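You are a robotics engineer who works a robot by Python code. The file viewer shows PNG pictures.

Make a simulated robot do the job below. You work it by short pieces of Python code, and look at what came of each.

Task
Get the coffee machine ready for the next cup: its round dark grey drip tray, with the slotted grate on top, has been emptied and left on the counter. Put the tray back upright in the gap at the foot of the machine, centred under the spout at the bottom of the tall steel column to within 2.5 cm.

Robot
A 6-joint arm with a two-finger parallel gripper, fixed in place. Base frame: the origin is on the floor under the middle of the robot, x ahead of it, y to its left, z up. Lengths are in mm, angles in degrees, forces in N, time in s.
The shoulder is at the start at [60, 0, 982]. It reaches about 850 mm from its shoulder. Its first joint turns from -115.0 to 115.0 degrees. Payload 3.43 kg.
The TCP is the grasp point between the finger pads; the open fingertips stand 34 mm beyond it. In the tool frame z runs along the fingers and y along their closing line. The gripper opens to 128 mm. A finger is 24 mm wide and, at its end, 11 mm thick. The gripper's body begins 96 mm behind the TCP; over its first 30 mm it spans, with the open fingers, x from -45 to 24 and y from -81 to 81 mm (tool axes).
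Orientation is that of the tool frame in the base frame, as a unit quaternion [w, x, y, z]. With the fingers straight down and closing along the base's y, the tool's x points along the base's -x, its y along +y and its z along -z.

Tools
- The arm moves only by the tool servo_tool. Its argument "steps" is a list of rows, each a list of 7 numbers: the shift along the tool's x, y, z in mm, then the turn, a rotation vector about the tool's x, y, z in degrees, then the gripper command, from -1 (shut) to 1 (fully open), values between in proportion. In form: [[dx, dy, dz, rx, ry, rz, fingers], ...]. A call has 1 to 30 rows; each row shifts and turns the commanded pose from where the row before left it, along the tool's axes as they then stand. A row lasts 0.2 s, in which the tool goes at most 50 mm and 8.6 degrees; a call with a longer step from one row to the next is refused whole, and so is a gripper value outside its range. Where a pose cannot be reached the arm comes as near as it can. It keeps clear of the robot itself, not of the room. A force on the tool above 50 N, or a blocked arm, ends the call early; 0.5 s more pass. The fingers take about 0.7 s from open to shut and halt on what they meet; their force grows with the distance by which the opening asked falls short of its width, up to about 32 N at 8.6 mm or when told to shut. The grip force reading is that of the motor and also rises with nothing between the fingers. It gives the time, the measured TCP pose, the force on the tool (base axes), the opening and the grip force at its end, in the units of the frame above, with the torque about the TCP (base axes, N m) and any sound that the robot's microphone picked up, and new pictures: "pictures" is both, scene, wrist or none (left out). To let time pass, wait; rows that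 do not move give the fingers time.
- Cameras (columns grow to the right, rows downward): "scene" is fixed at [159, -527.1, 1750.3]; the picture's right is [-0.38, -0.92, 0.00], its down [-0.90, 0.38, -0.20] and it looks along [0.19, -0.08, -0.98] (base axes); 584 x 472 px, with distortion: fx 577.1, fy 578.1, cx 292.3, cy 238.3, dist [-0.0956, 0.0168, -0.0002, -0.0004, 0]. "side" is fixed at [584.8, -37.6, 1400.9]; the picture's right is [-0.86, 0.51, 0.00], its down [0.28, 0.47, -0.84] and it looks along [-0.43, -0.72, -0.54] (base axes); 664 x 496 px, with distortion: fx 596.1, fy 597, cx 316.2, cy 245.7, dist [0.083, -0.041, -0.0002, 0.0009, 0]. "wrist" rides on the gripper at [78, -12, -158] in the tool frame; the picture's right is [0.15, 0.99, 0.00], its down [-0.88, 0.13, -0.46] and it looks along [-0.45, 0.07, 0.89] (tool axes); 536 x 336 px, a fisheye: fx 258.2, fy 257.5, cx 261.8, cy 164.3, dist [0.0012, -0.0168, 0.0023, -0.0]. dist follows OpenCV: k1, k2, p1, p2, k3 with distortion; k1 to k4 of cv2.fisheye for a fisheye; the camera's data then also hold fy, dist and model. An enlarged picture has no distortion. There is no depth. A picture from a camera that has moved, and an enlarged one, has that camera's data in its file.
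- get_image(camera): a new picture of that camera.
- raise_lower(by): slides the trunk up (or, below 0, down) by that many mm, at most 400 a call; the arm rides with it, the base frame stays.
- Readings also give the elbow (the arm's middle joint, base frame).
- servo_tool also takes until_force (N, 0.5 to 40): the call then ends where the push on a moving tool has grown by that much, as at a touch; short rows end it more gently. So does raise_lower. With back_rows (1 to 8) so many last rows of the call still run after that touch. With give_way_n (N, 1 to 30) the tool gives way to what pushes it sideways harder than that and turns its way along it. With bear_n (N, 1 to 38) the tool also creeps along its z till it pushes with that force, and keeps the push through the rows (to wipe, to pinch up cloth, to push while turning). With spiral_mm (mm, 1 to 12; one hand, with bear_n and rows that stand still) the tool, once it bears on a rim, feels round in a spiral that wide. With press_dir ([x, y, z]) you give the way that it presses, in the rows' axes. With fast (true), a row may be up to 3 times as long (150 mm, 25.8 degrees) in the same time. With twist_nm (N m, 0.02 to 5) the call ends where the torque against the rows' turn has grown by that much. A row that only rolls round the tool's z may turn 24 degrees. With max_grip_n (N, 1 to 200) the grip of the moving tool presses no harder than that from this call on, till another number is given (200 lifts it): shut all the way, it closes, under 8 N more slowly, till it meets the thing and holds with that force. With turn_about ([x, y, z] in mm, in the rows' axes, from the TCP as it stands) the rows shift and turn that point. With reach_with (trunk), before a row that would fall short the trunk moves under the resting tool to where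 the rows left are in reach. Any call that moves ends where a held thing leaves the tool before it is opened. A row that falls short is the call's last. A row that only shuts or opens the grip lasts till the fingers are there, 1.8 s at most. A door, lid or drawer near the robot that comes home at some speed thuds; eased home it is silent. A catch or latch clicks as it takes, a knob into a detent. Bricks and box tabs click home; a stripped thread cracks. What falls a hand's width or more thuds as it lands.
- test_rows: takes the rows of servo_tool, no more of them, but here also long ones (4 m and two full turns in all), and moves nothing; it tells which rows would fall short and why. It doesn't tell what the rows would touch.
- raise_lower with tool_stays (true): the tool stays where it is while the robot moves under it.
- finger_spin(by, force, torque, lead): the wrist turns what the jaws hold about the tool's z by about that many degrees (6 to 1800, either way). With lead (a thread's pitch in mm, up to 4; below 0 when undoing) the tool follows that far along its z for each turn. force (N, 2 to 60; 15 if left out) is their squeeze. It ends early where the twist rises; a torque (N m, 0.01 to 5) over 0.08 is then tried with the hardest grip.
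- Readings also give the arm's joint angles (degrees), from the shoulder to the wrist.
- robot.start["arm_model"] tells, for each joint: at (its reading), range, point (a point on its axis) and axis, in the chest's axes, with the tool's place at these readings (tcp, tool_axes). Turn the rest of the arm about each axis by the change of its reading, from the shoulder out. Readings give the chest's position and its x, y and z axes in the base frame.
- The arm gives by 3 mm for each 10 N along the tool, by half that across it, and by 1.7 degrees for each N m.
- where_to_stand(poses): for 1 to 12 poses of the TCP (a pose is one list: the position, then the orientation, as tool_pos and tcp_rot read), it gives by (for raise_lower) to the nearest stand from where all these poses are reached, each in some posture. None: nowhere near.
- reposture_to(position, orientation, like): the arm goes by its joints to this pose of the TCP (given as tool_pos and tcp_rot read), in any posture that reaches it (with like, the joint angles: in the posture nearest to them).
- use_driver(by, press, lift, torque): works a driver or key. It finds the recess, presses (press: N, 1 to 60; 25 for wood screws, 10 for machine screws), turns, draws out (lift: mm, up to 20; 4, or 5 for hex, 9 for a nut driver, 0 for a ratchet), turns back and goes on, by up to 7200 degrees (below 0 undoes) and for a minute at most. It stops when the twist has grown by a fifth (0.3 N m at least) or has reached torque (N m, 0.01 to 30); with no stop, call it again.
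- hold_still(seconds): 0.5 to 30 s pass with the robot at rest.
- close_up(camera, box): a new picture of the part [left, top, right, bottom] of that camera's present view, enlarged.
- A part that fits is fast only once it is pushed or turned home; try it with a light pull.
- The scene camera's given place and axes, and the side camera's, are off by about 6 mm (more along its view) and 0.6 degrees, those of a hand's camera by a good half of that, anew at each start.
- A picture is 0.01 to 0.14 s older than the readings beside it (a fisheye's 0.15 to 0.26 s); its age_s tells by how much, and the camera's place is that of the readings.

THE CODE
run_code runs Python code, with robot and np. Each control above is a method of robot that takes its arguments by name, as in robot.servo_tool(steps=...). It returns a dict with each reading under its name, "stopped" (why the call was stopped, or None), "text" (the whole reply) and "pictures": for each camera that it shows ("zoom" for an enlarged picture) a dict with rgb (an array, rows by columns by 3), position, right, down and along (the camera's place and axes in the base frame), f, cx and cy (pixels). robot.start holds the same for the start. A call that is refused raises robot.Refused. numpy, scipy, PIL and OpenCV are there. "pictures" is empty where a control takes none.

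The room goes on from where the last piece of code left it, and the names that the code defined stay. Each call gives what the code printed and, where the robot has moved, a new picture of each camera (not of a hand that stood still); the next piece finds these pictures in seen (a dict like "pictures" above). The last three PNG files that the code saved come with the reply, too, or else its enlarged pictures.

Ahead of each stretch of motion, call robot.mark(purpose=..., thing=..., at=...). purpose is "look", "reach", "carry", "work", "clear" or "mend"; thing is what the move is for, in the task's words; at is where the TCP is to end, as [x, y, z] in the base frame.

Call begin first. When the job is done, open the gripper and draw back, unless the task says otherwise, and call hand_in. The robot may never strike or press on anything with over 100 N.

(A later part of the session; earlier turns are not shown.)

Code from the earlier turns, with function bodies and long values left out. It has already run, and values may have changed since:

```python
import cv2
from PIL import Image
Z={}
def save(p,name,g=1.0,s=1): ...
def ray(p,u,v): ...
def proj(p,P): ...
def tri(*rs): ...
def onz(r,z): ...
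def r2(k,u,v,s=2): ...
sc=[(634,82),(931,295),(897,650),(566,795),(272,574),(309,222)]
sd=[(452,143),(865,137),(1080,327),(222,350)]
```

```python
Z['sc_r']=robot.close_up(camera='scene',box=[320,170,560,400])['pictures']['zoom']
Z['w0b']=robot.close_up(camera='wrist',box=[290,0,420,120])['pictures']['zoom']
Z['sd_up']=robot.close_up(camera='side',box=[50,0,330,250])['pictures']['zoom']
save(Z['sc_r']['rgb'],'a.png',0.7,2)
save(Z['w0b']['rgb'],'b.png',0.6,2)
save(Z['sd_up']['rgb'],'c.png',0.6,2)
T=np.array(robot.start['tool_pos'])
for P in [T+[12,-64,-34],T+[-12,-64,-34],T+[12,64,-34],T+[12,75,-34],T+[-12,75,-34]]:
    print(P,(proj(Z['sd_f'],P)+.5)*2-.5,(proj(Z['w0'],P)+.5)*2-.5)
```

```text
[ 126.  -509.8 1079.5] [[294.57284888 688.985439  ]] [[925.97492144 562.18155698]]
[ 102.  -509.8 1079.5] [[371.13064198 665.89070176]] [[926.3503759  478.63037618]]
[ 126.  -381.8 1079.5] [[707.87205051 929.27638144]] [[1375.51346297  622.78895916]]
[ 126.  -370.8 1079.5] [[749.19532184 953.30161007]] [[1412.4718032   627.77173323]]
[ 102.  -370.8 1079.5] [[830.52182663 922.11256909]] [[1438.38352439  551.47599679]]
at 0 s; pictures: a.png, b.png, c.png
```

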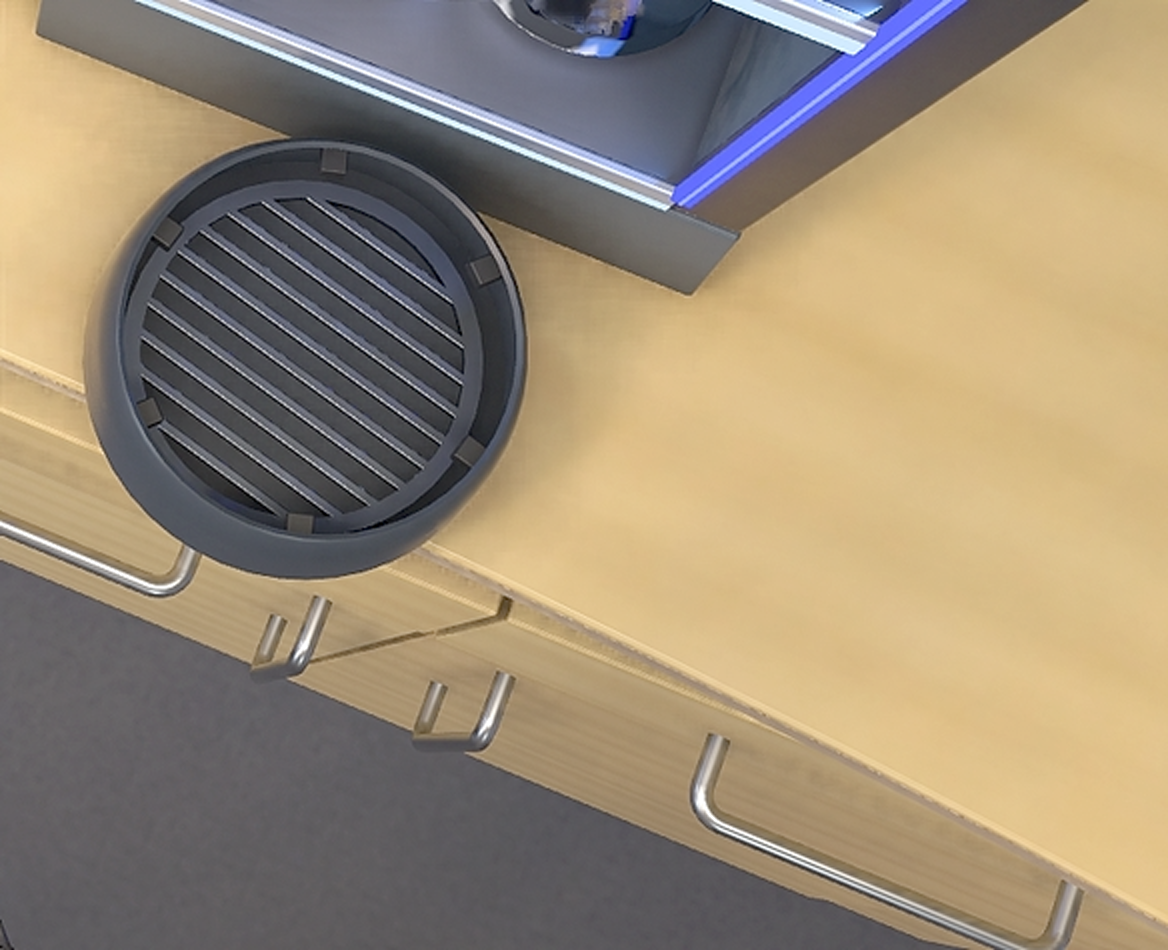

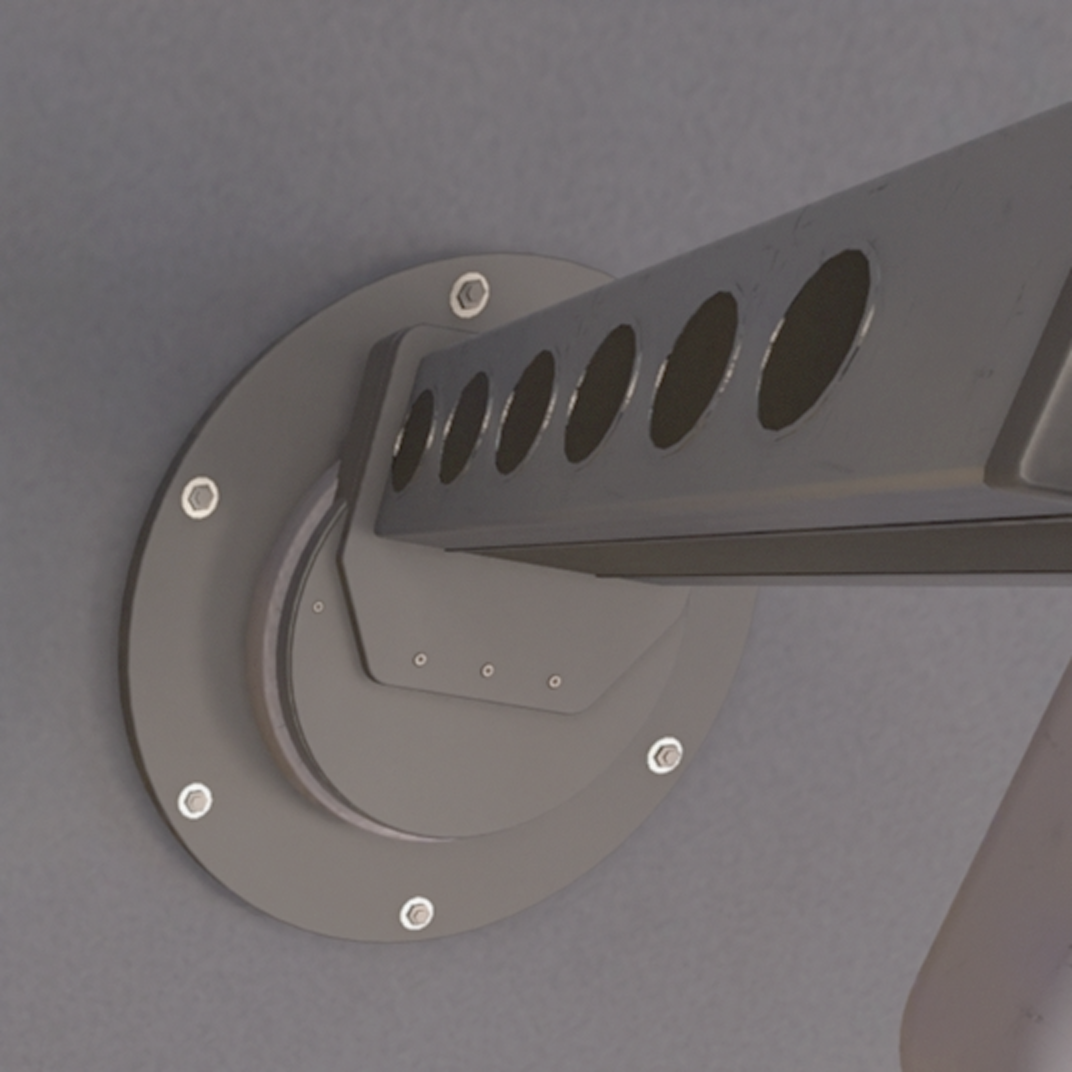

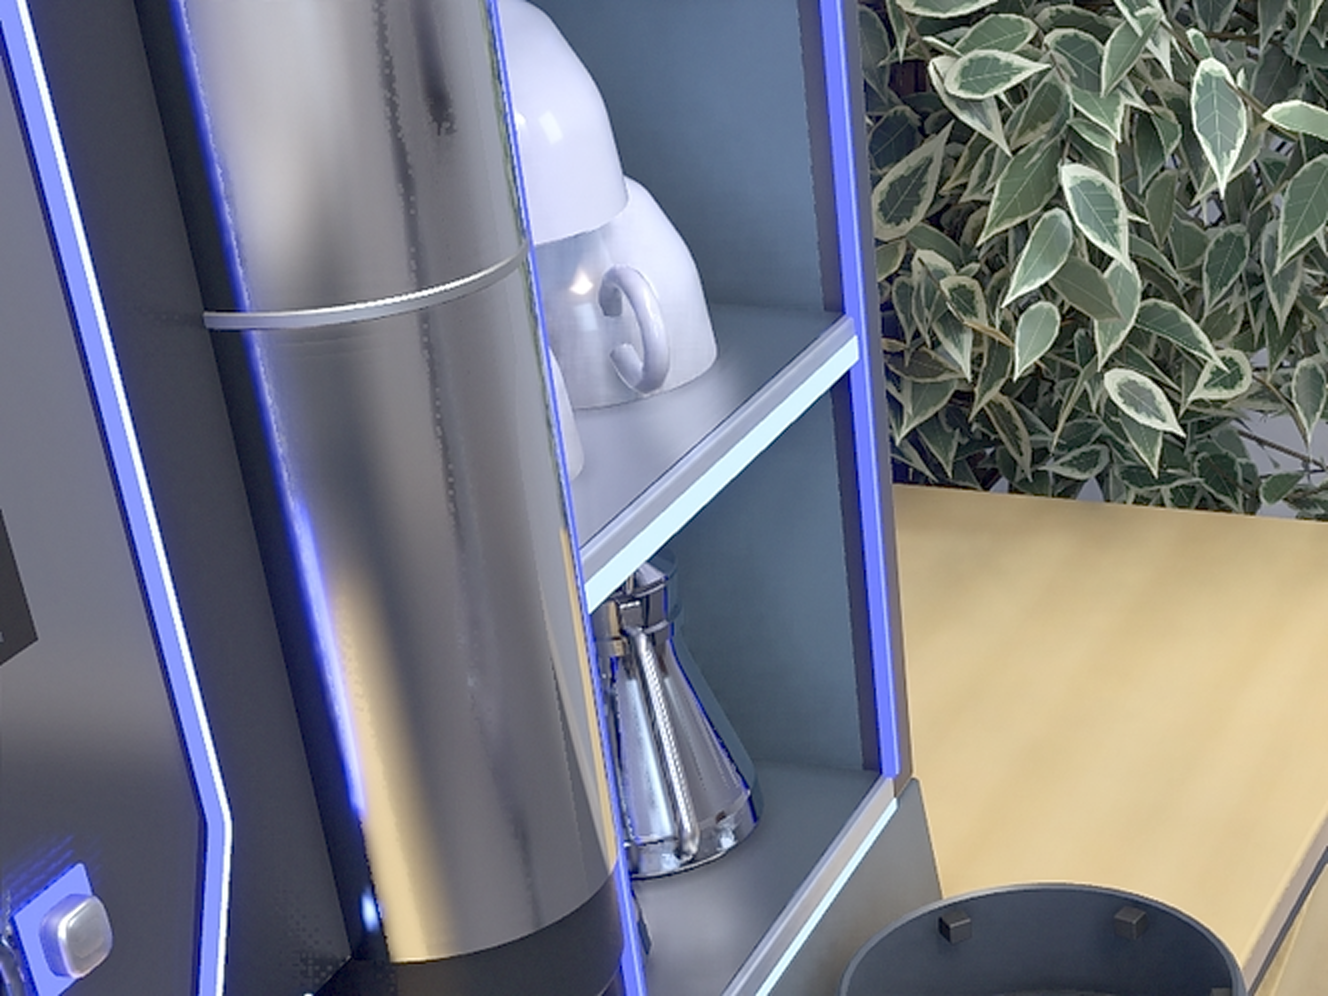

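```python
from scipy.optimize import least_squares
from scipy.spatial.transform import Rotation as Rot
for b in [(470,295),(200,497),(195,801),(417,913),(665,755)]: print(onz(r2('w0b',*b),15))
for b in [(238,661),(546,626)]: print(onz(r2('sc_b',*b),15))
obs={
'lugA':[('sc_tray2',931,293),('sd_tray2',452,143)],
'lugB':[('sc_tray2',899,649),('sd_tray2',865,137)],
'rackLB':[('sc_gap',864,812),('sd_col',1027,893)],
'rackLT':[('sc_gap',881,711),('sd_col',948,588)],
'rackRB':[('sc_r',691,295),('w0',405,459)],
'rackRT':[('sc_r',740,234),('w0',281,515),('sd_up',916,779)],
'ledL':[('sc_gap',176,207),('sd_col',303,288)],
'flap':[('sc_gap',821,656),('sd_col',849,667)],
'plB':[('sc_gap',243,603),('sd_low',534,722)],
'plT':[('sc_gap',213,528),('sd_low',487,543)],
'dr1':[('sc_wide',696,780),('sd_low',1170,792)],
'dr2':[('sc_r',502,617),('w0',634,318)],
'h1':[('sc_r',718,737),('w0',555,132)],
'h2':[('sc_r',505,675),('w0',737,241)],
'h3':[('sc_r',322,599),('w0',829,343)],
'h4':[('sc_b',946,45),('w0',999,605)],
'bolt1':[('sc_b',238,661),('w0b',417,913)],
'bolt2':[('sc_b',546,626),('w0b',195,801)],
'strip':[('sc_r',667,209),('sd_up',897,806),('w0',337,557)],
'f1':[('sd_f',311,689),('w0',930,573)],
'f2':[('sd_f',383,666),('w0',930,494)],
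}
def camof(k): return 0 if k.startswith('sc') else 1 if k.startswith('sd') else 2
def corr(p,c):
    q=dict(p);R=Rot.from_rotvec(np.radians(c[3:]))
    q['position']=np.array(p['position'])+c[:3]
    for a in('right','down','along'): q[a]=R.apply(p[a])
    return q
names=list(obs)
P0=np.array([tri(*[r2(*o) for o in obs[n]])[0] for n in names])
def res(x):
    C=x[:18].reshape(3,6);P=x[18:].reshape(-1,3);r=[]
    for i,n in enumerate(names):
        for k,u,v in obs[n]:
            q=corr(Z[k],C[camof(k)])
            r+=list(((proj(q,P[i])[0]+.5)*2-.5-[u,v])/3.0)
    D=dict(zip(names,P))
    r+=list(((D['f1']+D['f2'])/2-(T+[0,-64,-34]))/1.0)
    q=corr(Z['sd_f'],C[1]); r+=list(((proj(q,T+[11.3,64,-34])[0]+.5)*2-.5-[735,934])/5)
    r+=[(D['rackLB'][2]-D['rackRB'][2])/1,(D['rackLB'][2]-D['plB'][2])/1,(D['rackLT'][2]-D['rackRT'][2])/1,(D['dr1'][2]-D['dr2'][2])/1,(D['h1'][2]-D['h4'][2]),(D['h2'][2]-D['h3'][2])]
    r+=[(D['bolt1'][2]-15)/8,(D['bolt2'][2]-D['bolt1'][2])/1]
    q=corr(Z['w0b'],C[2]);zb=D['bolt1'][2]
    B=[ray(q,(u+.5)/2-.5,(v+.5)/2-.5) for u,v in [(470,295),(200,497),(417,913),(665,755)]]
    B=[o+d*(zb-o[2])/d[2] for o,d in B]
    r+=list(np.mean(B,0)[:2]/2)
    for i,s in enumerate([1,1,.6]): r+=list(C[i,:3]/(5*s))+list(C[i,3:]/(.45*s))
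    return np.array(r)
s=least_squares(res,np.r_[np.zeros(18),P0.ravel()])
C=s.x[:18].reshape(3,6);PP=dict(zip(names,s.x[18:].reshape(-1,3)))
np.set_printoptions(suppress=True,precision=2)
print(C,s.cost,np.abs(s.fun).max())
for n in names: print(n,PP[n])
```

```text
[-205.1  -32.    15. ]
[ -52.2 -192.1   15. ]
[ 163.7 -138.4   15. ]
[225.   75.4  15. ]
[ 71.4 235.1  15. ]
[229.   75.8  15. ]
[ 167.  -135.7   15. ]
[[-3.9  -1.33 -0.25 -0.49  0.3   0.34]
 [ 1.58 -2.4   1.99 -0.25 -0.41 -0.11]
 [-0.39 -1.81 -4.31 -0.46  0.35  0.14]] 10.487459629702425 1.694589247374708
lugA [ 244.55 -780.12  906.95]
lugB [ 184.71 -745.79  906.78]
rackLB [ 406.   -668.33  852.46]
rackLT [ 410.57 -672.27  921.01]
rackRB [ 209.79 -866.66  852.53]
rackRT [ 219.05 -867.21  921.2 ]
ledL [ 519.03 -546.1  1092.67]
flap [ 431.72 -664.18  917.78]
plB [ 529.85 -527.86  852.44]
plT [ 529.85 -528.17  908.79]
dr1 [ 404.48 -471.21  807.08]
dr2 [ 122.06 -755.46  807.2 ]
h1 [  35.81 -841.32  722.31]
h2 [  89.27 -790.73  616.77]
h3 [ 155.71 -723.74  616.76]
h4 [ 319.92 -554.89  722.24]
bolt1 [211.94  54.2   27.45]
bolt2 [ 152.09 -155.13   27.46]
strip [ 237.54 -845.53  923.6 ]
f1 [ 125.47 -510.53 1079.98]
f2 [ 102.89 -510.61 1080.16]
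at 0 s; pictures: none, as the robot has not moved
```

```python
ZC={k:corr(Z[k],C[camof(k)]) for k in Z}
def rc(k,u,v,s=2): return ray(ZC[k],(u+.5)/s-.5,(v+.5)/s-.5)
a=np.radians(45.2);U=np.array([np.cos(a),np.sin(a),0]);W=np.array([np.sin(a),-np.cos(a),0]);EZ=np.array([0,0,1.])
def loc(P): P=np.array(P,float); return np.array([P@W,P@U,P[2]]).round(1)   # (depth, left, up)
def wor(w,u,z): return w*W+u*U+z*EZ
for n in names: print(n,loc(PP[n]))
def fitc(pts,x0,fixz=None):
    R=[rc(*p) for p in pts]
    def f(x):
        z=x[2] if fixz is None else fixz
        return [np.linalg.norm((o+d*(z-o[2])/d[2])[:2]-x[:2])-x[3] for o,d in R]
    s=least_squares(f,x0);return s.x,loc(s.x[:3]),np.abs(s.fun).max()
inner=[('sc_tray2',*p) for p in [(600,57),(990,470),(610,814),(222,430),(338,165),(880,170),(870,712),(340,708)]]+[('sd_tray2',*p) for p in [(680,80),(196,340),(1105,315),(640,581),(400,547),(950,512),(350,144),(950,130)]]
print('rim inner',fitc(inner,[244,-712,915,74]))
outer=[('sc_tray2',*p) for p in [(600,45),(1002,470),(610,825),(212,430)]]+[('sd_tray2',*p) for p in [(680,67),(183,340),(1118,315),(640,594)]]
print('rim outer',fitc(outer,[244,-712,915,74]))
gr=[('sc_tray2',*p) for p in [(560,156),(888,470),(254,470),(580,783),(343,250),(800,695)]]+[('sd_tray2',*p) for p in [(690,349),(570,355),(460,386),(330,462),(830,369),(950,417)]]
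print('grate',fitc(gr,[244,-712,865,64]))
ring=[('sc_gap',*p) for p in [(150,5),(200,68),(280,114),(390,135),(500,117),(580,73),(638,10)]]+[('sd_up',*p) for p in [(210,316),(280,317),(350,310),(420,295),(480,276),(520,255)]]
print('ring',fitc(ring,[480,-580,1250,45]))
st=[('sc_gap',*p) for p in [(303,436),(350,476),(420,504),(490,511),(560,496),(620,462),(640,443)]]+[('sd_col',*p) for p in [(460,203),(520,201),(600,188),(700,157),(790,112),(850,65),(878,30)]]
print('steel bottom',fitc(st,[480,-580,1110,45]))
bt=[('sc_gap',*p) for p in [(330,485),(380,527),(440,549),(490,553),(550,543),(610,512),(650,472)]]+[('sd_col',*p) for p in [(470,392),(560,385),(660,362),(760,322),(830,277),(880,218)]]
print('black bottom',fitc(bt,[480,-580,1090,45]))
print('ledR',loc(onz(rc('sc_gap',693,410),1092.7)))
for k,u,v in [('sc_wide',300,590),('sc_wide',900,822),('sc_r',600,632),('sd_low',1160,520),('sd_low',990,960),('sd_col',566,847),('sd_col',457,995),('sd_col',563,817),('sc_gap',662,461),('sc_gap',820,521),('sc_gap',296,505),('sc_gap',316,478)]:
    print(k,u,v,loc(onz(rc(k,u,v),852.5)))
```

```text
lugA [ 723.2 -381.2  906.9]
lugB [ 656.6 -399.   906.8]
rackLB [ 759.  -188.1  852.5]
rackLT [ 765.  -187.7  921. ]
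rackRB [ 759.5 -467.1  852.5]
rackRT [ 766.5 -461.   921.2]
ledL [ 753.1  -21.8 1092.7]
flap [ 774.3 -167.1  917.8]
plB [747.9  -1.2 852.4]
plT [748.1  -1.4 908.8]
dr1 [619.  -49.3 807.1]
dr2 [ 618.9 -450.   807.2]
h1 [ 618.2 -571.7  722.3]
h2 [ 620.5 -498.2  616.8]
h3 [ 620.5 -403.8  616.8]
h4 [ 618.  -168.3  722.2]
bolt1 [112.2 187.8  27.5]
bolt2 [217.2  -2.9  27.5]
strip [ 764.3 -432.6  923.6]
f1 [ 448.8 -273.9 1080. ]
f2 [ 432.8 -289.8 1080.2]
rim inner (array([ 243.52, -711.49,  910.92,   72.37]), array([ 674.1, -333.3,  910.9]), np.float64(1.5455356723278868))
rim outer (array([ 243.52, -711.53,  911.04,   74.67]), array([ 674.2, -333.3,  911. ]), np.float64(1.335920324079737))
grate (array([ 244.33, -712.63,  861.95,   63.02]), array([ 675.5, -333.5,  861.9]), np.float64(0.5422916759271175))
ring (array([ 474.64, -596.88, 1249.37,   46.95]), array([ 757.4,  -89.1, 1249.4]), np.float64(0.6268881953686218))
steel bottom (array([ 474.8 , -598.1 , 1091.76,   47.24]), array([ 758.3,  -89.8, 1091.8]), np.float64(0.4142008982321457))
black bottom (array([ 476.35, -598.38, 1062.67,   45.99]), array([ 759.6,  -88.9, 1062.7]), np.float64(0.4341188388166799))
ledR [ 753.4 -141.9 1092.7]
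sc_wide 300 590 [624.6 160.5 852.5]
sc_wide 900 822 [ 631.1 -159.8  852.5]
sc_r 600 632 [ 621.1 -477.8  852.5]
sd_low 1160 520 [631.8 -88.8 852.5]
sd_low 990 960 [628.9  31.3 852.5]
sd_col 566 847 [ 846.6 -180.4  852.5]
sd_col 457 995 [ 846.1 -139.8  852.5]
sd_col 563 817 [ 851.3 -188.1  852.5]
sc_gap 662 461 [834.3 -94.6 852.5]
sc_gap 820 521 [ 835.  -143.6  852.5]
sc_gap 296 505 [781.2  -2.9 852.5]
sc_gap 316 478 [791.   -4.8 852.5]
at 0 s; pictures: none, as the robot has not moved
```

```python
import matplotlib; matplotlib.use('Agg'); import matplotlib.pyplot as plt
TC=np.array([243.5,-711.5])
sil=[('sd_tray2',*p) for p in [(182,292),(168,345),(154,400),(148,450),(146,520),(145,600),(150,670),(170,725),(1118,258),(1135,310),(1152,365),(1165,430),(1172,510),(1178,590),(1170,660),(1140,725),(640,936),(400,903),(900,895)]]+[('sc_tray2',*p) for p in [(142,470),(580,903),(1012,470),(600,38),(270,778)]]
zs=np.linspace(850,913,64)
plt.figure(figsize=(8,8))
for p in sil:
    r=rc(*p); d=[np.linalg.norm((r[0]+r[1]*(z-r[0][2])/r[1][2])[:2]-TC) for z in zs]
    plt.plot(d,zs,color='g' if p[0].startswith('sc') else 'r' if p[1]<300 else 'b' if p[1]>1000 else 'k',lw=.7)
plt.xlim(60,100);plt.gca().set_aspect('equal');plt.grid();plt.savefig('a.png')
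```

```text
Traceback (most recent call last):
  File "code9", line 2, in <module>
    import matplotlib; matplotlib.use('Agg'); import matplotlib.pyplot as plt
    ^^^^^^^^^^^^^^^^^
ModuleNotFoundError: No module named 'matplotlib'
at 0 s; pictures: none, as the robot has not moved
```

```python
TC=np.array([243.5,-711.5])
sil=[('sd_tray2',*p) for p in [(182,292),(168,345),(154,400),(148,450),(146,520),(145,600),(150,670),(170,725),(1118,258),(1135,310),(1152,365),(1165,430),(1172,510),(1178,590),(1170,660),(1140,725),(640,936),(400,903),(900,895)]]+[('sc_tray2',*p) for p in [(142,470),(580,903),(1012,470),(600,38),(270,778)]]
zs=np.arange(851,912,5.)
D=np.array([[np.linalg.norm((r[0]+r[1]*(z-r[0][2])/r[1][2])[:2]-TC) for z in zs] for r in [rc(*p) for p in sil]])
np.set_printoptions(precision=1,linewidth=200)
print(zs);print(D[:8].min(0));print(D[8:16].min(0));print(D[16:])
```

```text
[851. 856. 861. 866. 871. 876. 881. 886. 891. 896. 901. 906. 911.]
[83.3 84.6 84.4 84.  84.  82.9 82.6 82.2 81.3 80.3 78.9 77.3 75.8]
[82.6 84.  84.  83.6 82.9 82.8 82.5 81.6 81.  79.8 78.4 77.  75.6]
[[ 81.8  87.9  94.  100.1 106.1 112.2 118.3 124.4 130.5 136.6 142.6 148.7 154.8]
 [ 82.7  87.9  93.2  98.6 104.1 109.6 115.2 120.9 126.7 132.4 138.3 144.1 150. ]
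 [ 82.2  87.7  93.3  99.  104.7 110.5 116.3 122.2 128.  133.9 139.9 145.8 151.8]
 [ 84.1  84.4  84.7  85.   85.3  85.6  85.9  86.2  86.6  86.9  87.2  87.6  88. ]
 [ 84.4  84.8  85.1  85.5  85.9  86.3  86.7  87.1  87.5  87.9  88.3  88.8  89.2]
 [ 91.   89.7  88.5  87.2  85.9  84.7  83.5  82.2  81.   79.8  78.6  77.4  76.3]
 [ 92.5  91.1  89.7  88.2  86.8  85.4  84.   82.6  81.2  79.8  78.4  77.1  75.7]
 [ 84.3  84.9  85.6  86.2  86.9  87.6  88.2  88.9  89.5  90.2  90.9  91.5  92.2]]
at 0 s; pictures: none, as the robot has not moved
```

```python
pz=[852,856,861,871,881,891,896,901,906,911];pr=[83,84.3,84.2,83.5,82.5,81,80,78.6,77,75.3]
def gpose(c,ang,th,lam,s0,r0,z0):
    n=np.array([np.cos(np.radians(ang)),np.sin(np.radians(ang)),0]);s=np.cross(EZ,n)
    th,lam=np.radians([th,lam])
    y=-(n*np.cos(lam)+EZ*np.sin(lam));z=np.sin(th)*s+np.cos(th)*(n*np.sin(lam)-EZ*np.cos(lam))
    return np.r_[c[:2],z0]+n*r0+s*s0,Rot.from_matrix(np.c_[np.cross(y,z),y,z])
A,ZZ=np.meshgrid(np.radians(np.arange(130,230,.2)),np.arange(860,911.1,.25))
RR=np.interp(ZZ,pz,pr)
def surf(t): return np.c_[((RR-t)*np.cos(A)).ravel()+TC[0],((RR-t)*np.sin(A)).ravel()+TC[1],ZZ.ravel()]
SO,SI=surf(0),surf(2.6)
def gap(th,lam,s0,z0):
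    p,R=gpose(TC,180,th,lam,s0,76,z0);M=R.as_matrix()
    L=np.r_[SO-p,SI-p]@M;m=(abs(L[:,0])<11.5)&(L[:,2]<34)
    return L[m,1].max()-L[m,1].min(),(L[m,1].max()+L[m,1].min())/2
for z0 in(903,907):
    out=sorted([(gap(40,l,s0,z0),l,s0) for l in range(8,22,2) for s0 in range(-12,7,3)])
    print(z0,[(round(g[0],2),round(g[1],1),l,s0) for g,l,s0 in out[:5]])
def rot_of(r): q=r['tcp_rot']; return Rot.from_quat([q[1],q[2],q[3],q[0]])
def quat(R): q=R.as_quat(); return [q[3],q[0],q[1],q[2]]
def rows_from(p0,R0,poses,grips):
    rows=[]
    for (p,R),g in zip(poses,grips):
        rows.append([float(v) for v in [*R0.inv().apply(p-p0),*np.degrees((R0.inv()*R).as_rotvec()),g]]);p0,R0=p,R
    return rows
def gcmd(w): return w/64-1
pg,Rg=gpose(TC,180,40,13,-3,74.5,905)
TG=wor(756,-92,0)[:2]
pt,Rt=gpose(TG,190,40,13,-3,74.5,905)
print(pg,loc(pg),pt,loc(pt),TG)
print(robot.where_to_stand(poses=[[*pg,*quat(Rg)],[*pt,*quat(Rt)]])['text'])
R0=rot_of(robot.start)
ppre=pg-Rg.apply([0,0,75])
print(robot.test_rows(steps=rows_from(T,R0,[(ppre,Rg),(pg,Rg),(pt-100*W+15*EZ,Rt),(pt,Rt)],[0,0,0,0]))['text'])
for nm,P in dict(tipout=[-12,-30,34],b1=[-45,81,-96],b2=[-45,-81,-96],b3=[-45,81,-170],b4=[-45,-81,-170],wr=[-50,0,-200],wr2=[-50,0,-251],cam=[100,-12,-140]).items(): print(nm,loc(pt+Rt.apply(P)),loc(pg+Rg.apply(P)))
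```

```text
903 [(np.float64(8.23), np.float64(1.9), 14, -3), (np.float64(8.62), np.float64(2.4), 18, -6), (np.float64(8.66), np.float64(1.9), 12, -3), (np.float64(8.66), np.float64(1.5), 10, 0), (np.float64(8.67), np.float64(2.4), 16, -3)]
907 [(np.float64(7.56), np.float64(2.9), 16, -6), (np.float64(7.65), np.float64(3.2), 18, -6), (np.float64(7.66), np.float64(2.2), 12, -3), (np.float64(7.93), np.float64(2.7), 14, -3), (np.float64(8.05), np.float64(2.8), 14, -6)]
[ 169.  -708.5  905. ] [ 619.2 -383.6  905. ] [ 397.7 -608.   905. ] [ 710.6 -151.1  905. ] [ 471.6 -598. ]
by: 100.0
every row is in reach
tipout [ 716.7 -196.3  893.9] [ 617.4 -429.2  893.9]
b1 [747.1 -52.1 986.6] [ 672.3 -292.5  986.6]
b2 [ 656.1 -181.1 1023.1] [ 560.3 -403.7 1023.1]
b3 [ 715.6  -14.3 1041.9] [ 647.8 -249.7 1041.9]
b4 [ 624.6 -143.3 1078.3] [ 535.8 -361.  1078.3]
wr [ 660.9  -65.1 1085.6] [ 585.1 -290.2 1085.6]
wr2 [ 639.2  -39.  1123.7] [ 568.3 -260.8 1123.7]
cam [573.3 -56.8 949.6] [ 500.3 -266.9  949.6]
at 0 s; pictures: scene, wrist, side
```

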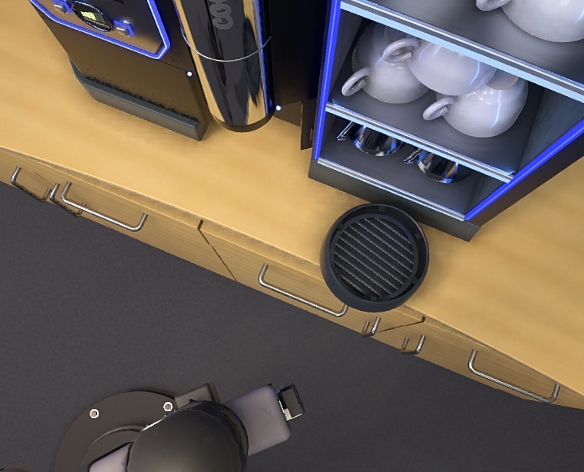

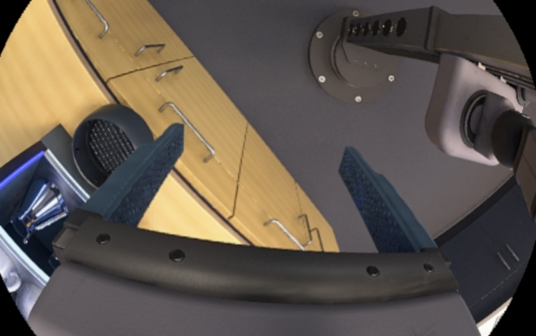

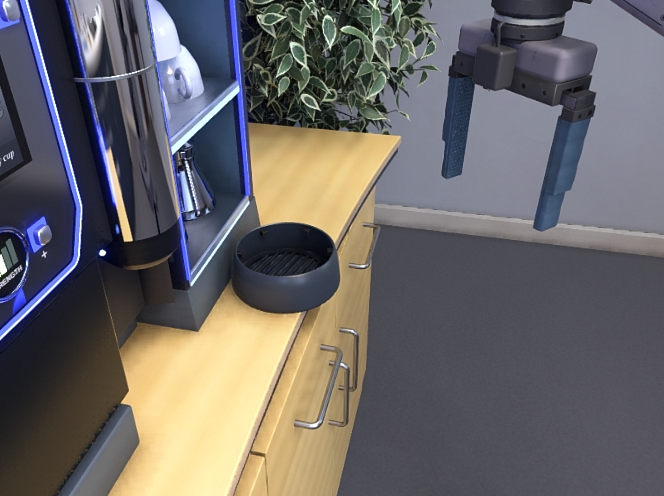

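```python
AM=robot.start['arm_model']
def fk(q,chest):
    p=np.array(AM['tcp'],float);R=Rot.from_matrix(np.array(AM['tool_axes']).T)
    for i in range(6,-1,-1):
        if i==2: continue
        r=Rot.from_rotvec(np.array(AM['axis'][i])*np.radians(q[i]-AM['at'][i]));o=np.array(AM['point'][i]);p=o+r.apply(p-o);R=r*R
    return p+chest,R
def ik(p,R,q0,chest=np.array([.5,0,981.2])):
    def f(q):
        a,b=fk(q,chest);return np.r_[a-p,300*(b*R.inv()).as_rotvec(),q[2]]
    s=least_squares(f,q0);return s.x,round(s.cost,2)
TH,LAM,S0,R00,Z0=43,14,-3.5,73.7,904
pg,Rg=gpose(TC,180,TH,LAM,S0,R00,Z0);pt,Rt=gpose(TG,190,TH,LAM,S0,R00,Z0)
print(gap(TH,LAM,S0,Z0))
ppre=pg-Rg.apply([0,0,85])
q=np.array(AM['at'])
for p,R in [(ppre,Rg),(pg,Rg),(pt-100*W+15*EZ,Rt),(pt,Rt)]:
    q,c=ik(p,R,q);print(q,c)
def box(x,y,z): return np.array(np.meshgrid(np.linspace(*x,7),np.linspace(*y,15),np.linspace(*z,8))).reshape(3,-1).T
BODY=np.r_[box((-30,30),(-70,70),(-165,-96)),box((-47,0),(-22,22),(-145,-96)),np.array([[50*np.cos(t),50*np.sin(t),z] for t in np.linspace(0,6.28,24) for z in np.linspace(-300,-165,8)])]
def clear(p,R):
    B=p+R.apply(BODY);d=np.linalg.norm(B[:,:2]-[475,-598],axis=1)
    return np.hypot(np.maximum(d-47,0),np.maximum(1050-B[:,2],0)).min().round(),np.hypot(np.maximum(d-20,0),np.maximum(1010-B[:,2],0)).min().round(),(B@W).max().round()
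for ang in (180,185,190,195):
    p,R=gpose(TG,ang,TH,LAM,S0,R00,Z0);print(ang,clear(p+10*EZ,R),loc(p+R.apply([-12,-26,34])))
print(loc(pg+Rg.apply([12,18+11,34])))
```

```text
(np.float64(8.683456328160094), np.float64(2.3959204237734024))
[ 70.6  37.2  -0.   69.6 -37.6  40.1  36. ] 0.0
[ 74.   52.8  -0.   53.4 -34.9  38.7  31.2] 0.0
[ 52.1  29.9  -0.   90.7 -53.9  36.1  60.9] 0.0
[ 50.8  52.2  -0.   54.5 -42.4  46.3  46.4] 0.0
180 (np.float64(24.0), np.float64(27.0), np.float64(734.0)) [ 703.  -184.7  894.1]
185 (np.float64(24.0), np.float64(27.0), np.float64(731.0)) [ 711.3 -189.   894.1]
190 (np.float64(24.0), np.float64(27.0), np.float64(727.0)) [ 719.9 -192.5  894.1]
195 (np.float64(24.0), np.float64(27.0), np.float64(723.0)) [ 728.8 -195.3  894.1]
[ 643.8 -378.8  864.9]
at 0 s; pictures: none, as the robot has not moved
```

```python
TH=45
pg,Rg=gpose(TC,180,TH,LAM,S0,R00,Z0)
ppre=pg-Rg.apply([0,0,80])
def ease(n): t=np.arange(1,n+1)/n; return (1-np.cos(np.pi*t))/2
def bez(P,t):
    P=[np.array(p,float) for p in P]
    while len(P)>1: P=[a*(1-t)+b*t for a,b in zip(P,P[1:])]
    return P[0]
def slerp(Ra,Rb,t): return Ra*Rot.from_rotvec(t*(Ra.inv()*Rb).as_rotvec())
ts=ease(21)
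poses=[(bez([T,ppre-Rg.apply([0,0,90]),ppre],t),slerp(R0,Rg,t)) for t in ts]
rows=rows_from(T,R0,poses,[gcmd(128-88*min(1,t*1.3)) for t in ts])
a_=np.array(rows);print(np.linalg.norm(a_[:,:3],axis=1).max(),np.linalg.norm(a_[:,3:6],axis=1).max())
t_=robot.test_rows(steps=rows)['text'];print(t_)
if 'every row' in t_:
    robot.mark(purpose='reach',thing='drip tray',at=[float(v) for v in pg])
    r=robot.servo_tool(steps=rows,pictures='both');print(r['text'],ppre,quat(Rg))
```

```text
21.291150941295136 7.03488780289853
every row is in reach
time: 4.6
tool_pos: [183.0, -651.9, 958.2]
tcp_rot: [0.189, 0.616, 0.68, -0.349]
force: [-0.2, 0.2, -1.0]
torque: [0.02, 0.03, 0.01]
width: 39.1
grip_force: 0.0
joint angles: [70.8, 36.7, 0.0, 73.0, -42.1, 36.3, 40.5]
elbow: [130.0, -193.2, 1200.5]
joints allow a turn about the tool's z of: [130.0, -210.0]
trunk travel left (down, up): [-662.0, 328.0]
chest position: [0.5, -0.1, 981.2]
chest axes: [[1.0, 0.0, 0.0], [0.0, 1.0, 0.0], [0.0, 0.0, 1.0]] [ 183.5 -651.4  958.9] [np.float64(0.1889660679182162), np.float64(0.61543441464344), np.float64(0.6813896280216832), np.float64(-0.348196038565183)]
at 5 s; pictures: scene, wrist, side
```

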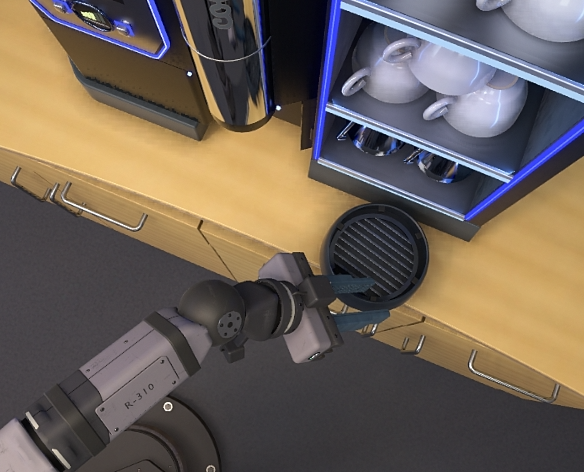

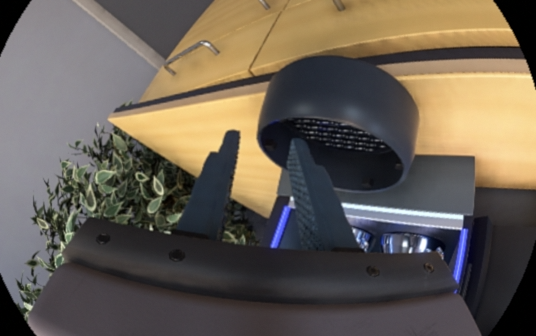

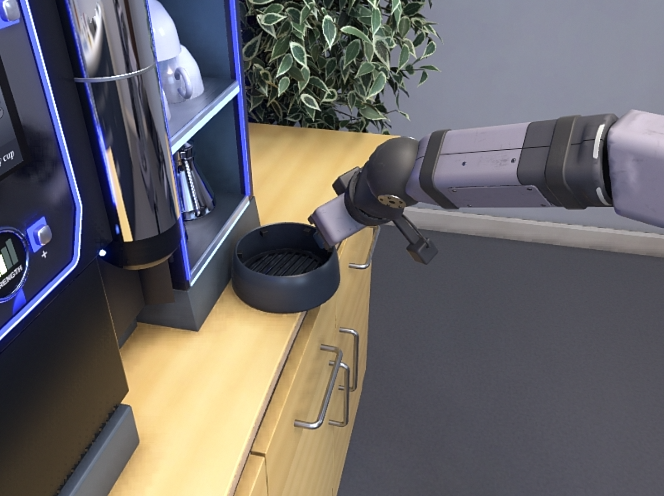

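```python
def wcorr(p,r):
    Rr=rot_of(r)*R0.inv(); return corr(p,np.r_[Rr.apply(C[2,:3]),Rr.apply(C[2,3:])])
def circ(c,rad,z,n=72): t=np.linspace(0,2*np.pi,n,endpoint=False); return np.c_[c[0]+rad*np.cos(t),c[1]+rad*np.sin(t),np.full(n,z)]
def over(p,sets,name,g=.55):
    im=cv2.resize((255*(p['rgb']/255.)**g).astype(np.uint8),None,fx=2,fy=2,interpolation=cv2.INTER_CUBIC)
    for S,col in zip(sets,[(255,0,0),(0,255,0),(255,255,0),(255,0,255),(0,255,255)]):
        for u,v in (proj(p,S)+.5)*2-.5:
            if abs(u)<5e3 and abs(v)<5e3: cv2.circle(im,(int(round(u)),int(round(v))),2,col,-1)
    Image.fromarray(im).save(name)
def tips(r): w=r['width']/2; return np.array(r['tool_pos'])+rot_of(r).apply([[x,y,34] for x in(-12,12) for y in(-w,w)])
Z['w1']=robot.close_up(camera='wrist',box=[200,30,490,230])['pictures']['zoom'];ZC['w1']=wcorr(Z['w1'],r)
Z['sc1']=robot.close_up(camera='scene',box=[300,195,450,345])['pictures']['zoom'];ZC['sc1']=corr(Z['sc1'],C[0])
S=[circ(TC,75,911),circ(TC,83.5,853),tips(r),np.array([PP[n] for n in('rackLB','rackLT','rackRB','lugA','lugB','dr2')])]
over(ZC['w1'],S,'a.png');over(ZC['sc1'],S,'b.png')
r_pre=r
```

```text
at 5 s; pictures: a.png, b.png
```

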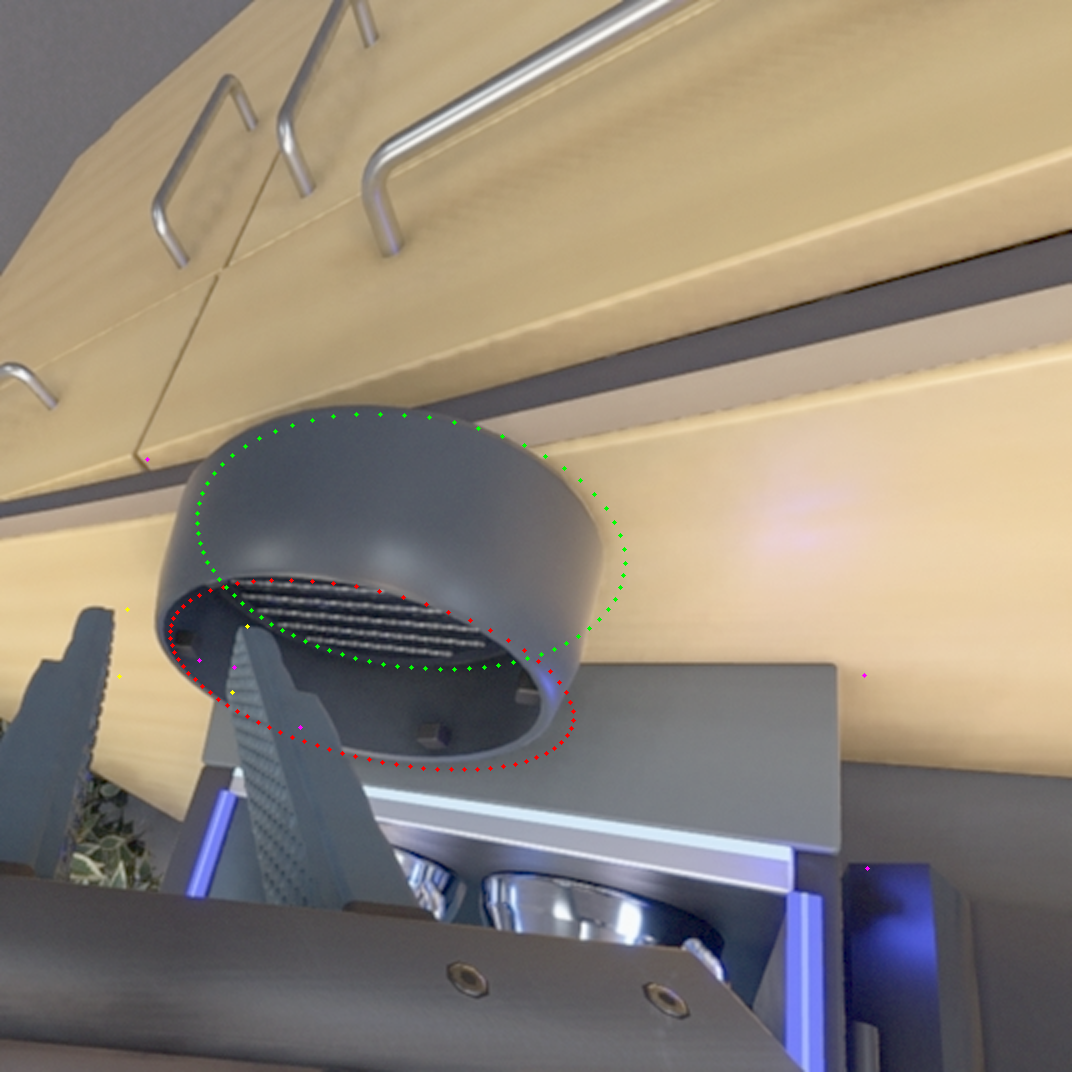

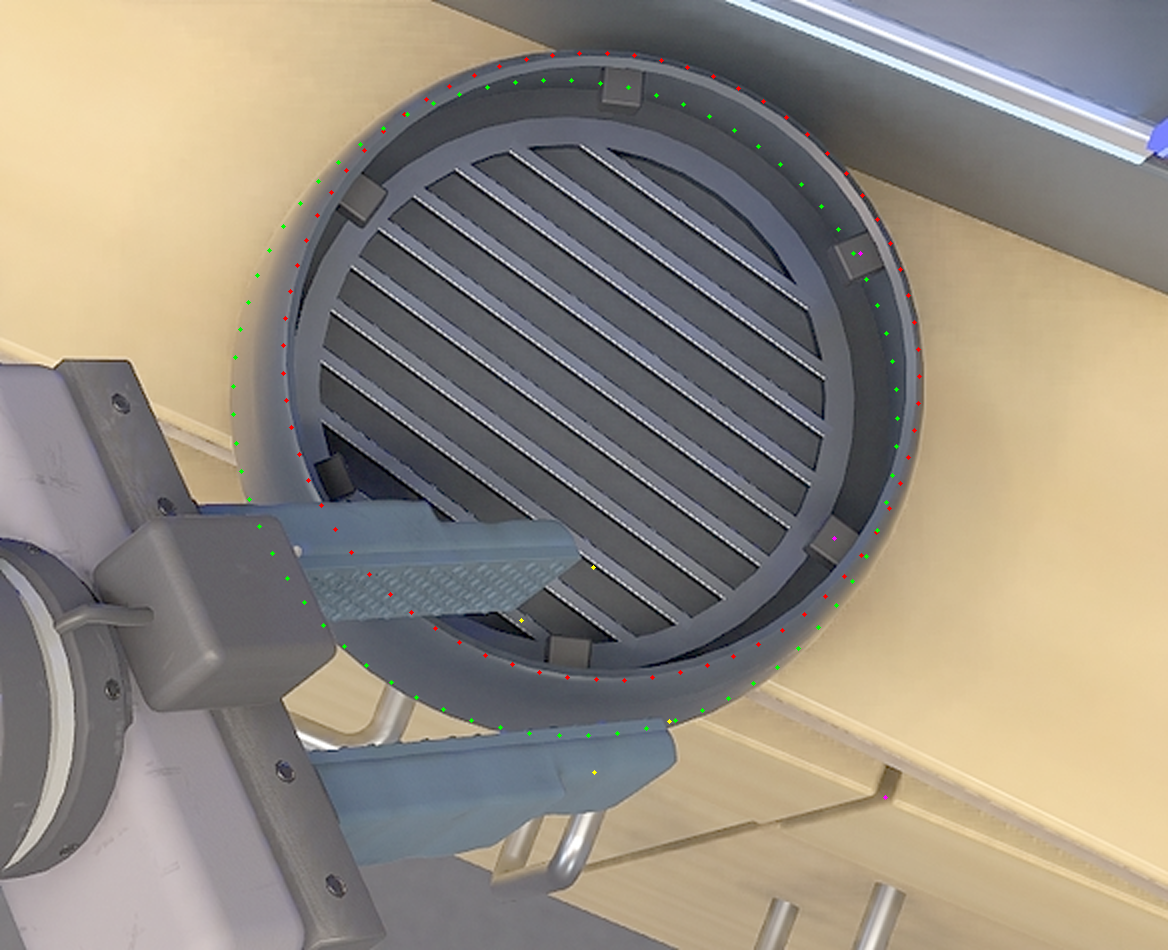

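```python
for n,o in dict(rackLB=(836,664),rackLT=(839,851),rackRT=(203,766),dr2=(136,455),h1=(52,405),h2=(182,263),h3=(307,191)).items(): obs[n].append(('w1',*o))
w_=r_pre['width']/2
def tp(r,P): return np.array(r['tool_pos'])+rot_of(r).apply(P)
known=[('w1',113,609,tp(r_pre,[11.3,-w_,33.5])),('w1',238,627,tp(r_pre,[11.3,w_,33.5])),('sc1',580,558,tp(r_pre,[-11.3,w_,33.5])),('sc1',512,611,tp(r_pre,[11.3,w_,33.5])),('sc1',664,719,tp(r_pre,[-11.3,-w_,33.5]))]
WR={'w1':r_pre}
def cam(k,C):
    if k in WR:
        Rr=rot_of(WR[k])*R0.inv(); return corr(Z[k],np.r_[Rr.apply(C[2,:3]),Rr.apply(C[2,3:])])
    return corr(Z[k],C[camof(k)])
def res(x):
    C=x[:18].reshape(3,6);P=x[18:].reshape(-1,3);r=[];Q={k:cam(k,C) for k in Z}
    for i,n in enumerate(names):
        for k,u,v in obs[n]: r+=list(((proj(Q[k],P[i])[0]+.5)*2-.5-[u,v])/3.0)
    for k,u,v,X in known: r+=list(((proj(Q[k],X)[0]+.5)*2-.5-[u,v])/3.0)
    D=dict(zip(names,P))
    r+=list(((D['f1']+D['f2'])/2-(T+[0,-64,-34]))/1.0)
    r+=list(((proj(Q['sd_f'],T+[11.3,64,-34])[0]+.5)*2-.5-[735,934])/5)
    r+=[(D['rackLB'][2]-D['rackRB'][2])/1,(D['rackLB'][2]-D['plB'][2])/1,(D['rackLT'][2]-D['rackRT'][2])/1,(D['dr1'][2]-D['dr2'][2])/1,(D['h1'][2]-D['h4'][2]),(D['h2'][2]-D['h3'][2])]
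    r+=[(D['bolt1'][2]-15)/8,(D['bolt2'][2]-D['bolt1'][2])/1]
    zb=D['bolt1'][2]
    B=[ray(Q['w0b'],(u+.5)/2-.5,(v+.5)/2-.5) for u,v in [(470,295),(200,497),(417,913),(665,755)]]
    B=[o+d*(zb-o[2])/d[2] for o,d in B]
    r+=list(np.mean(B,0)[:2]/10)
    for i,s in enumerate([1,1,.6]): r+=list(C[i,:3]/(5*s))+list(C[i,3:]/(.45*s))
    return np.array(r)
s=least_squares(res,np.r_[C.ravel(),np.array([PP[n] for n in names]).ravel()])
C=s.x[:18].reshape(3,6);PP=dict(zip(names,s.x[18:].reshape(-1,3)))
print(C,s.cost,np.abs(s.fun).max())
ZC={k:cam(k,C) for k in Z}
for n in names[:10]: print(n,loc(PP[n]))
for nm,pts,x0 in [('outer',outer,[244,-712,915,74]),('grate',gr,[244,-712,865,64]),('ring',ring,[480,-580,1250,45]),('st',st,[480,-580,1110,45]),('bt',bt,[480,-580,1090,45])]: print(nm,fitc(pts,x0))
x=fitc(outer,[244,-712,915,74])[0];TC=x[:2];ZR=x[2];ZCNT=PP['rackLB'][2]
S=[circ(TC,75,ZR),circ(TC,83.5,ZCNT+1),tips(r),np.array([PP[n] for n in('rackLB','rackLT','rackRB','lugA','lugB','dr2')])]
over(ZC['w1'],S,'a.png')
```

```text
[[-2.7 -6.3  0.2 -0.2  0.5 -0. ]
 [ 4.2 -4.8  1.8 -0.2 -0.3 -0.5]
 [-1.   1.  -0.8 -0.3  0.5 -0.3]] 22.88709858714033 1.9634893139202063
lugA [ 721.7 -383.8  906. ]
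lugB [ 654.9 -401.2  905.9]
rackLB [ 758.6 -190.8  851.3]
rackLT [ 764.8 -190.4  919.9]
rackRB [ 757.1 -469.8  851.4]
rackRT [ 764.4 -463.7  920.6]
ledL [ 754.8  -24.8 1091.2]
flap [ 774.4 -170.   916.5]
plB [748.7  -3.6 851.2]
plT [749.2  -3.9 907.4]
outer (array([ 241. , -712.3,  910.1,   74.7]), array([ 672.9, -335.6,  910.1]), np.float64(1.4064749068387385))
grate (array([ 241.7, -713.2,  861.1,   63. ]), array([ 674. , -335.7,  861.1]), np.float64(0.5389437698591024))
ring (array([ 473.4, -600.7, 1248. ,   46.4]), array([ 759.2,  -92.7, 1248. ]), np.float64(1.0483871737958808))
st (array([ 473.3, -601.1, 1089.9,   46.7]), array([ 759.4,  -93. , 1089.9]), np.float64(0.48294622009247234))
bt (array([ 474.9, -601.4, 1060.8,   45.6]), array([ 760.7,  -92.1, 1060.8]), np.float64(0.3090356997831236))
at 5 s; pictures: a.png
```

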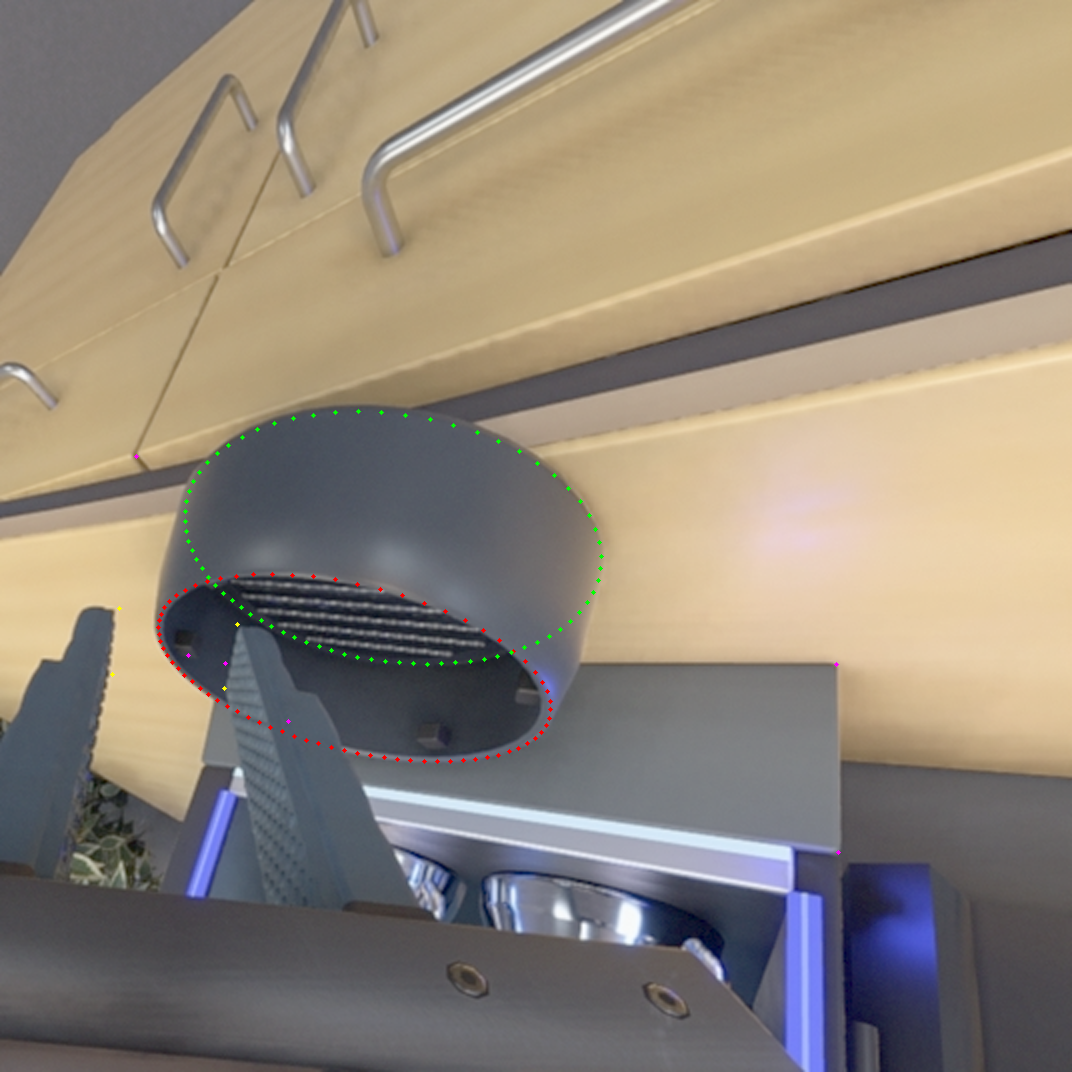

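```python
COL=np.array([473.5,-601.0])
pg,Rg=gpose(TC,180,45,14,-2,73.3,ZR-6)
LUG=np.array([[TC[0]+rr*np.cos(a)-t*np.sin(a),TC[1]+rr*np.sin(a)+t*np.cos(a),z] for a in np.radians([150,210]) for rr in(63.5,68,72) for t in(-5,0,5) for z in(ZR-3.5,ZR-8,ZR-13)])
for w in(8,28,39):
    L=Rg.inv().apply(LUG-pg);d=np.maximum(np.maximum([-12,w/2,-96]-L,L-[12,w/2+17,34]),0);print(w,np.linalg.norm(d,axis=1).min(),(pg+Rg.apply([12,w/2+11,34]))[2])
p0=np.array(r['tool_pos']);Rc=rot_of(r)
ts=np.array([.1,.25,.42,.6,.76,.9,1])
rows=rows_from(p0,Rc,[(p0+(pg-p0)*t,slerp(Rc,Rg,t)) for t in ts],[gcmd(28)]*len(ts))
robot.mark(purpose='reach',thing='drip tray',at=[float(v) for v in pg])
r=robot.servo_tool(steps=rows,until_force=4);print(r['text'],pg)
if not r['stopped'] and np.linalg.norm(np.array(r['tool_pos'])-pg)<3:
    r=robot.servo_tool(steps=[[0,0,0,0,0,0,-1]]*3,max_grip_n=200);print(r['text'])
```

```text
8 1.5552233282552663 868.8823106546254
28 1.5552233282552663 866.4630916986288
39 4.799230159684874 865.1325212728306
time: 8.2
tool_pos: [166.5, -708.5, 902.5]
tcp_rot: [0.188, 0.616, 0.681, -0.348]
force: [0.0, -0.5, -0.2]
torque: [-0.01, 0.0, -0.01]
width: 28.0
grip_force: 0.1
joint angles: [74.3, 51.5, 0.0, 57.0, -38.6, 35.0, 34.9]
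elbow: [130.3, -242.0, 1137.0]
joints allow a turn about the tool's z of: [140.0, -200.0]
trunk travel left (down, up): [-662.0, 328.0]
chest position: [0.5, -0.2, 981.2]
chest axes: [[1.0, 0.0, 0.0], [0.0, 1.0, 0.0001], [0.0, -0.0001, 1.0]] [ 167.7 -710.3  904.1]
time: 9.2
tool_pos: [165.7, -708.0, 905.4]
tcp_rot: [0.186, 0.616, 0.682, -0.346]
force: [-0.6, -0.9, -0.1]
mean force: [0.01, -0.32, 0.0]
torque: [0.13, 0.11, -0.02]
width: 9.2
grip_force: 32.3
joint angles: [74.3, 51.8, 0.0, 56.2, -37.6, 35.8, 33.7]
elbow: [131.5, -244.8, 1138.3]
joints allow a turn about the tool's z of: [140.0, -200.0]
trunk travel left (down, up): [-662.0, 328.0]
chest position: [0.4, -0.2, 981.2]
chest axes: [[1.0, 0.0, 0.0001], [0.0, 1.0, 0.0001], [-0.0001, -0.0001, 1.0]]
at 9 s; pictures: scene, wrist, side
```

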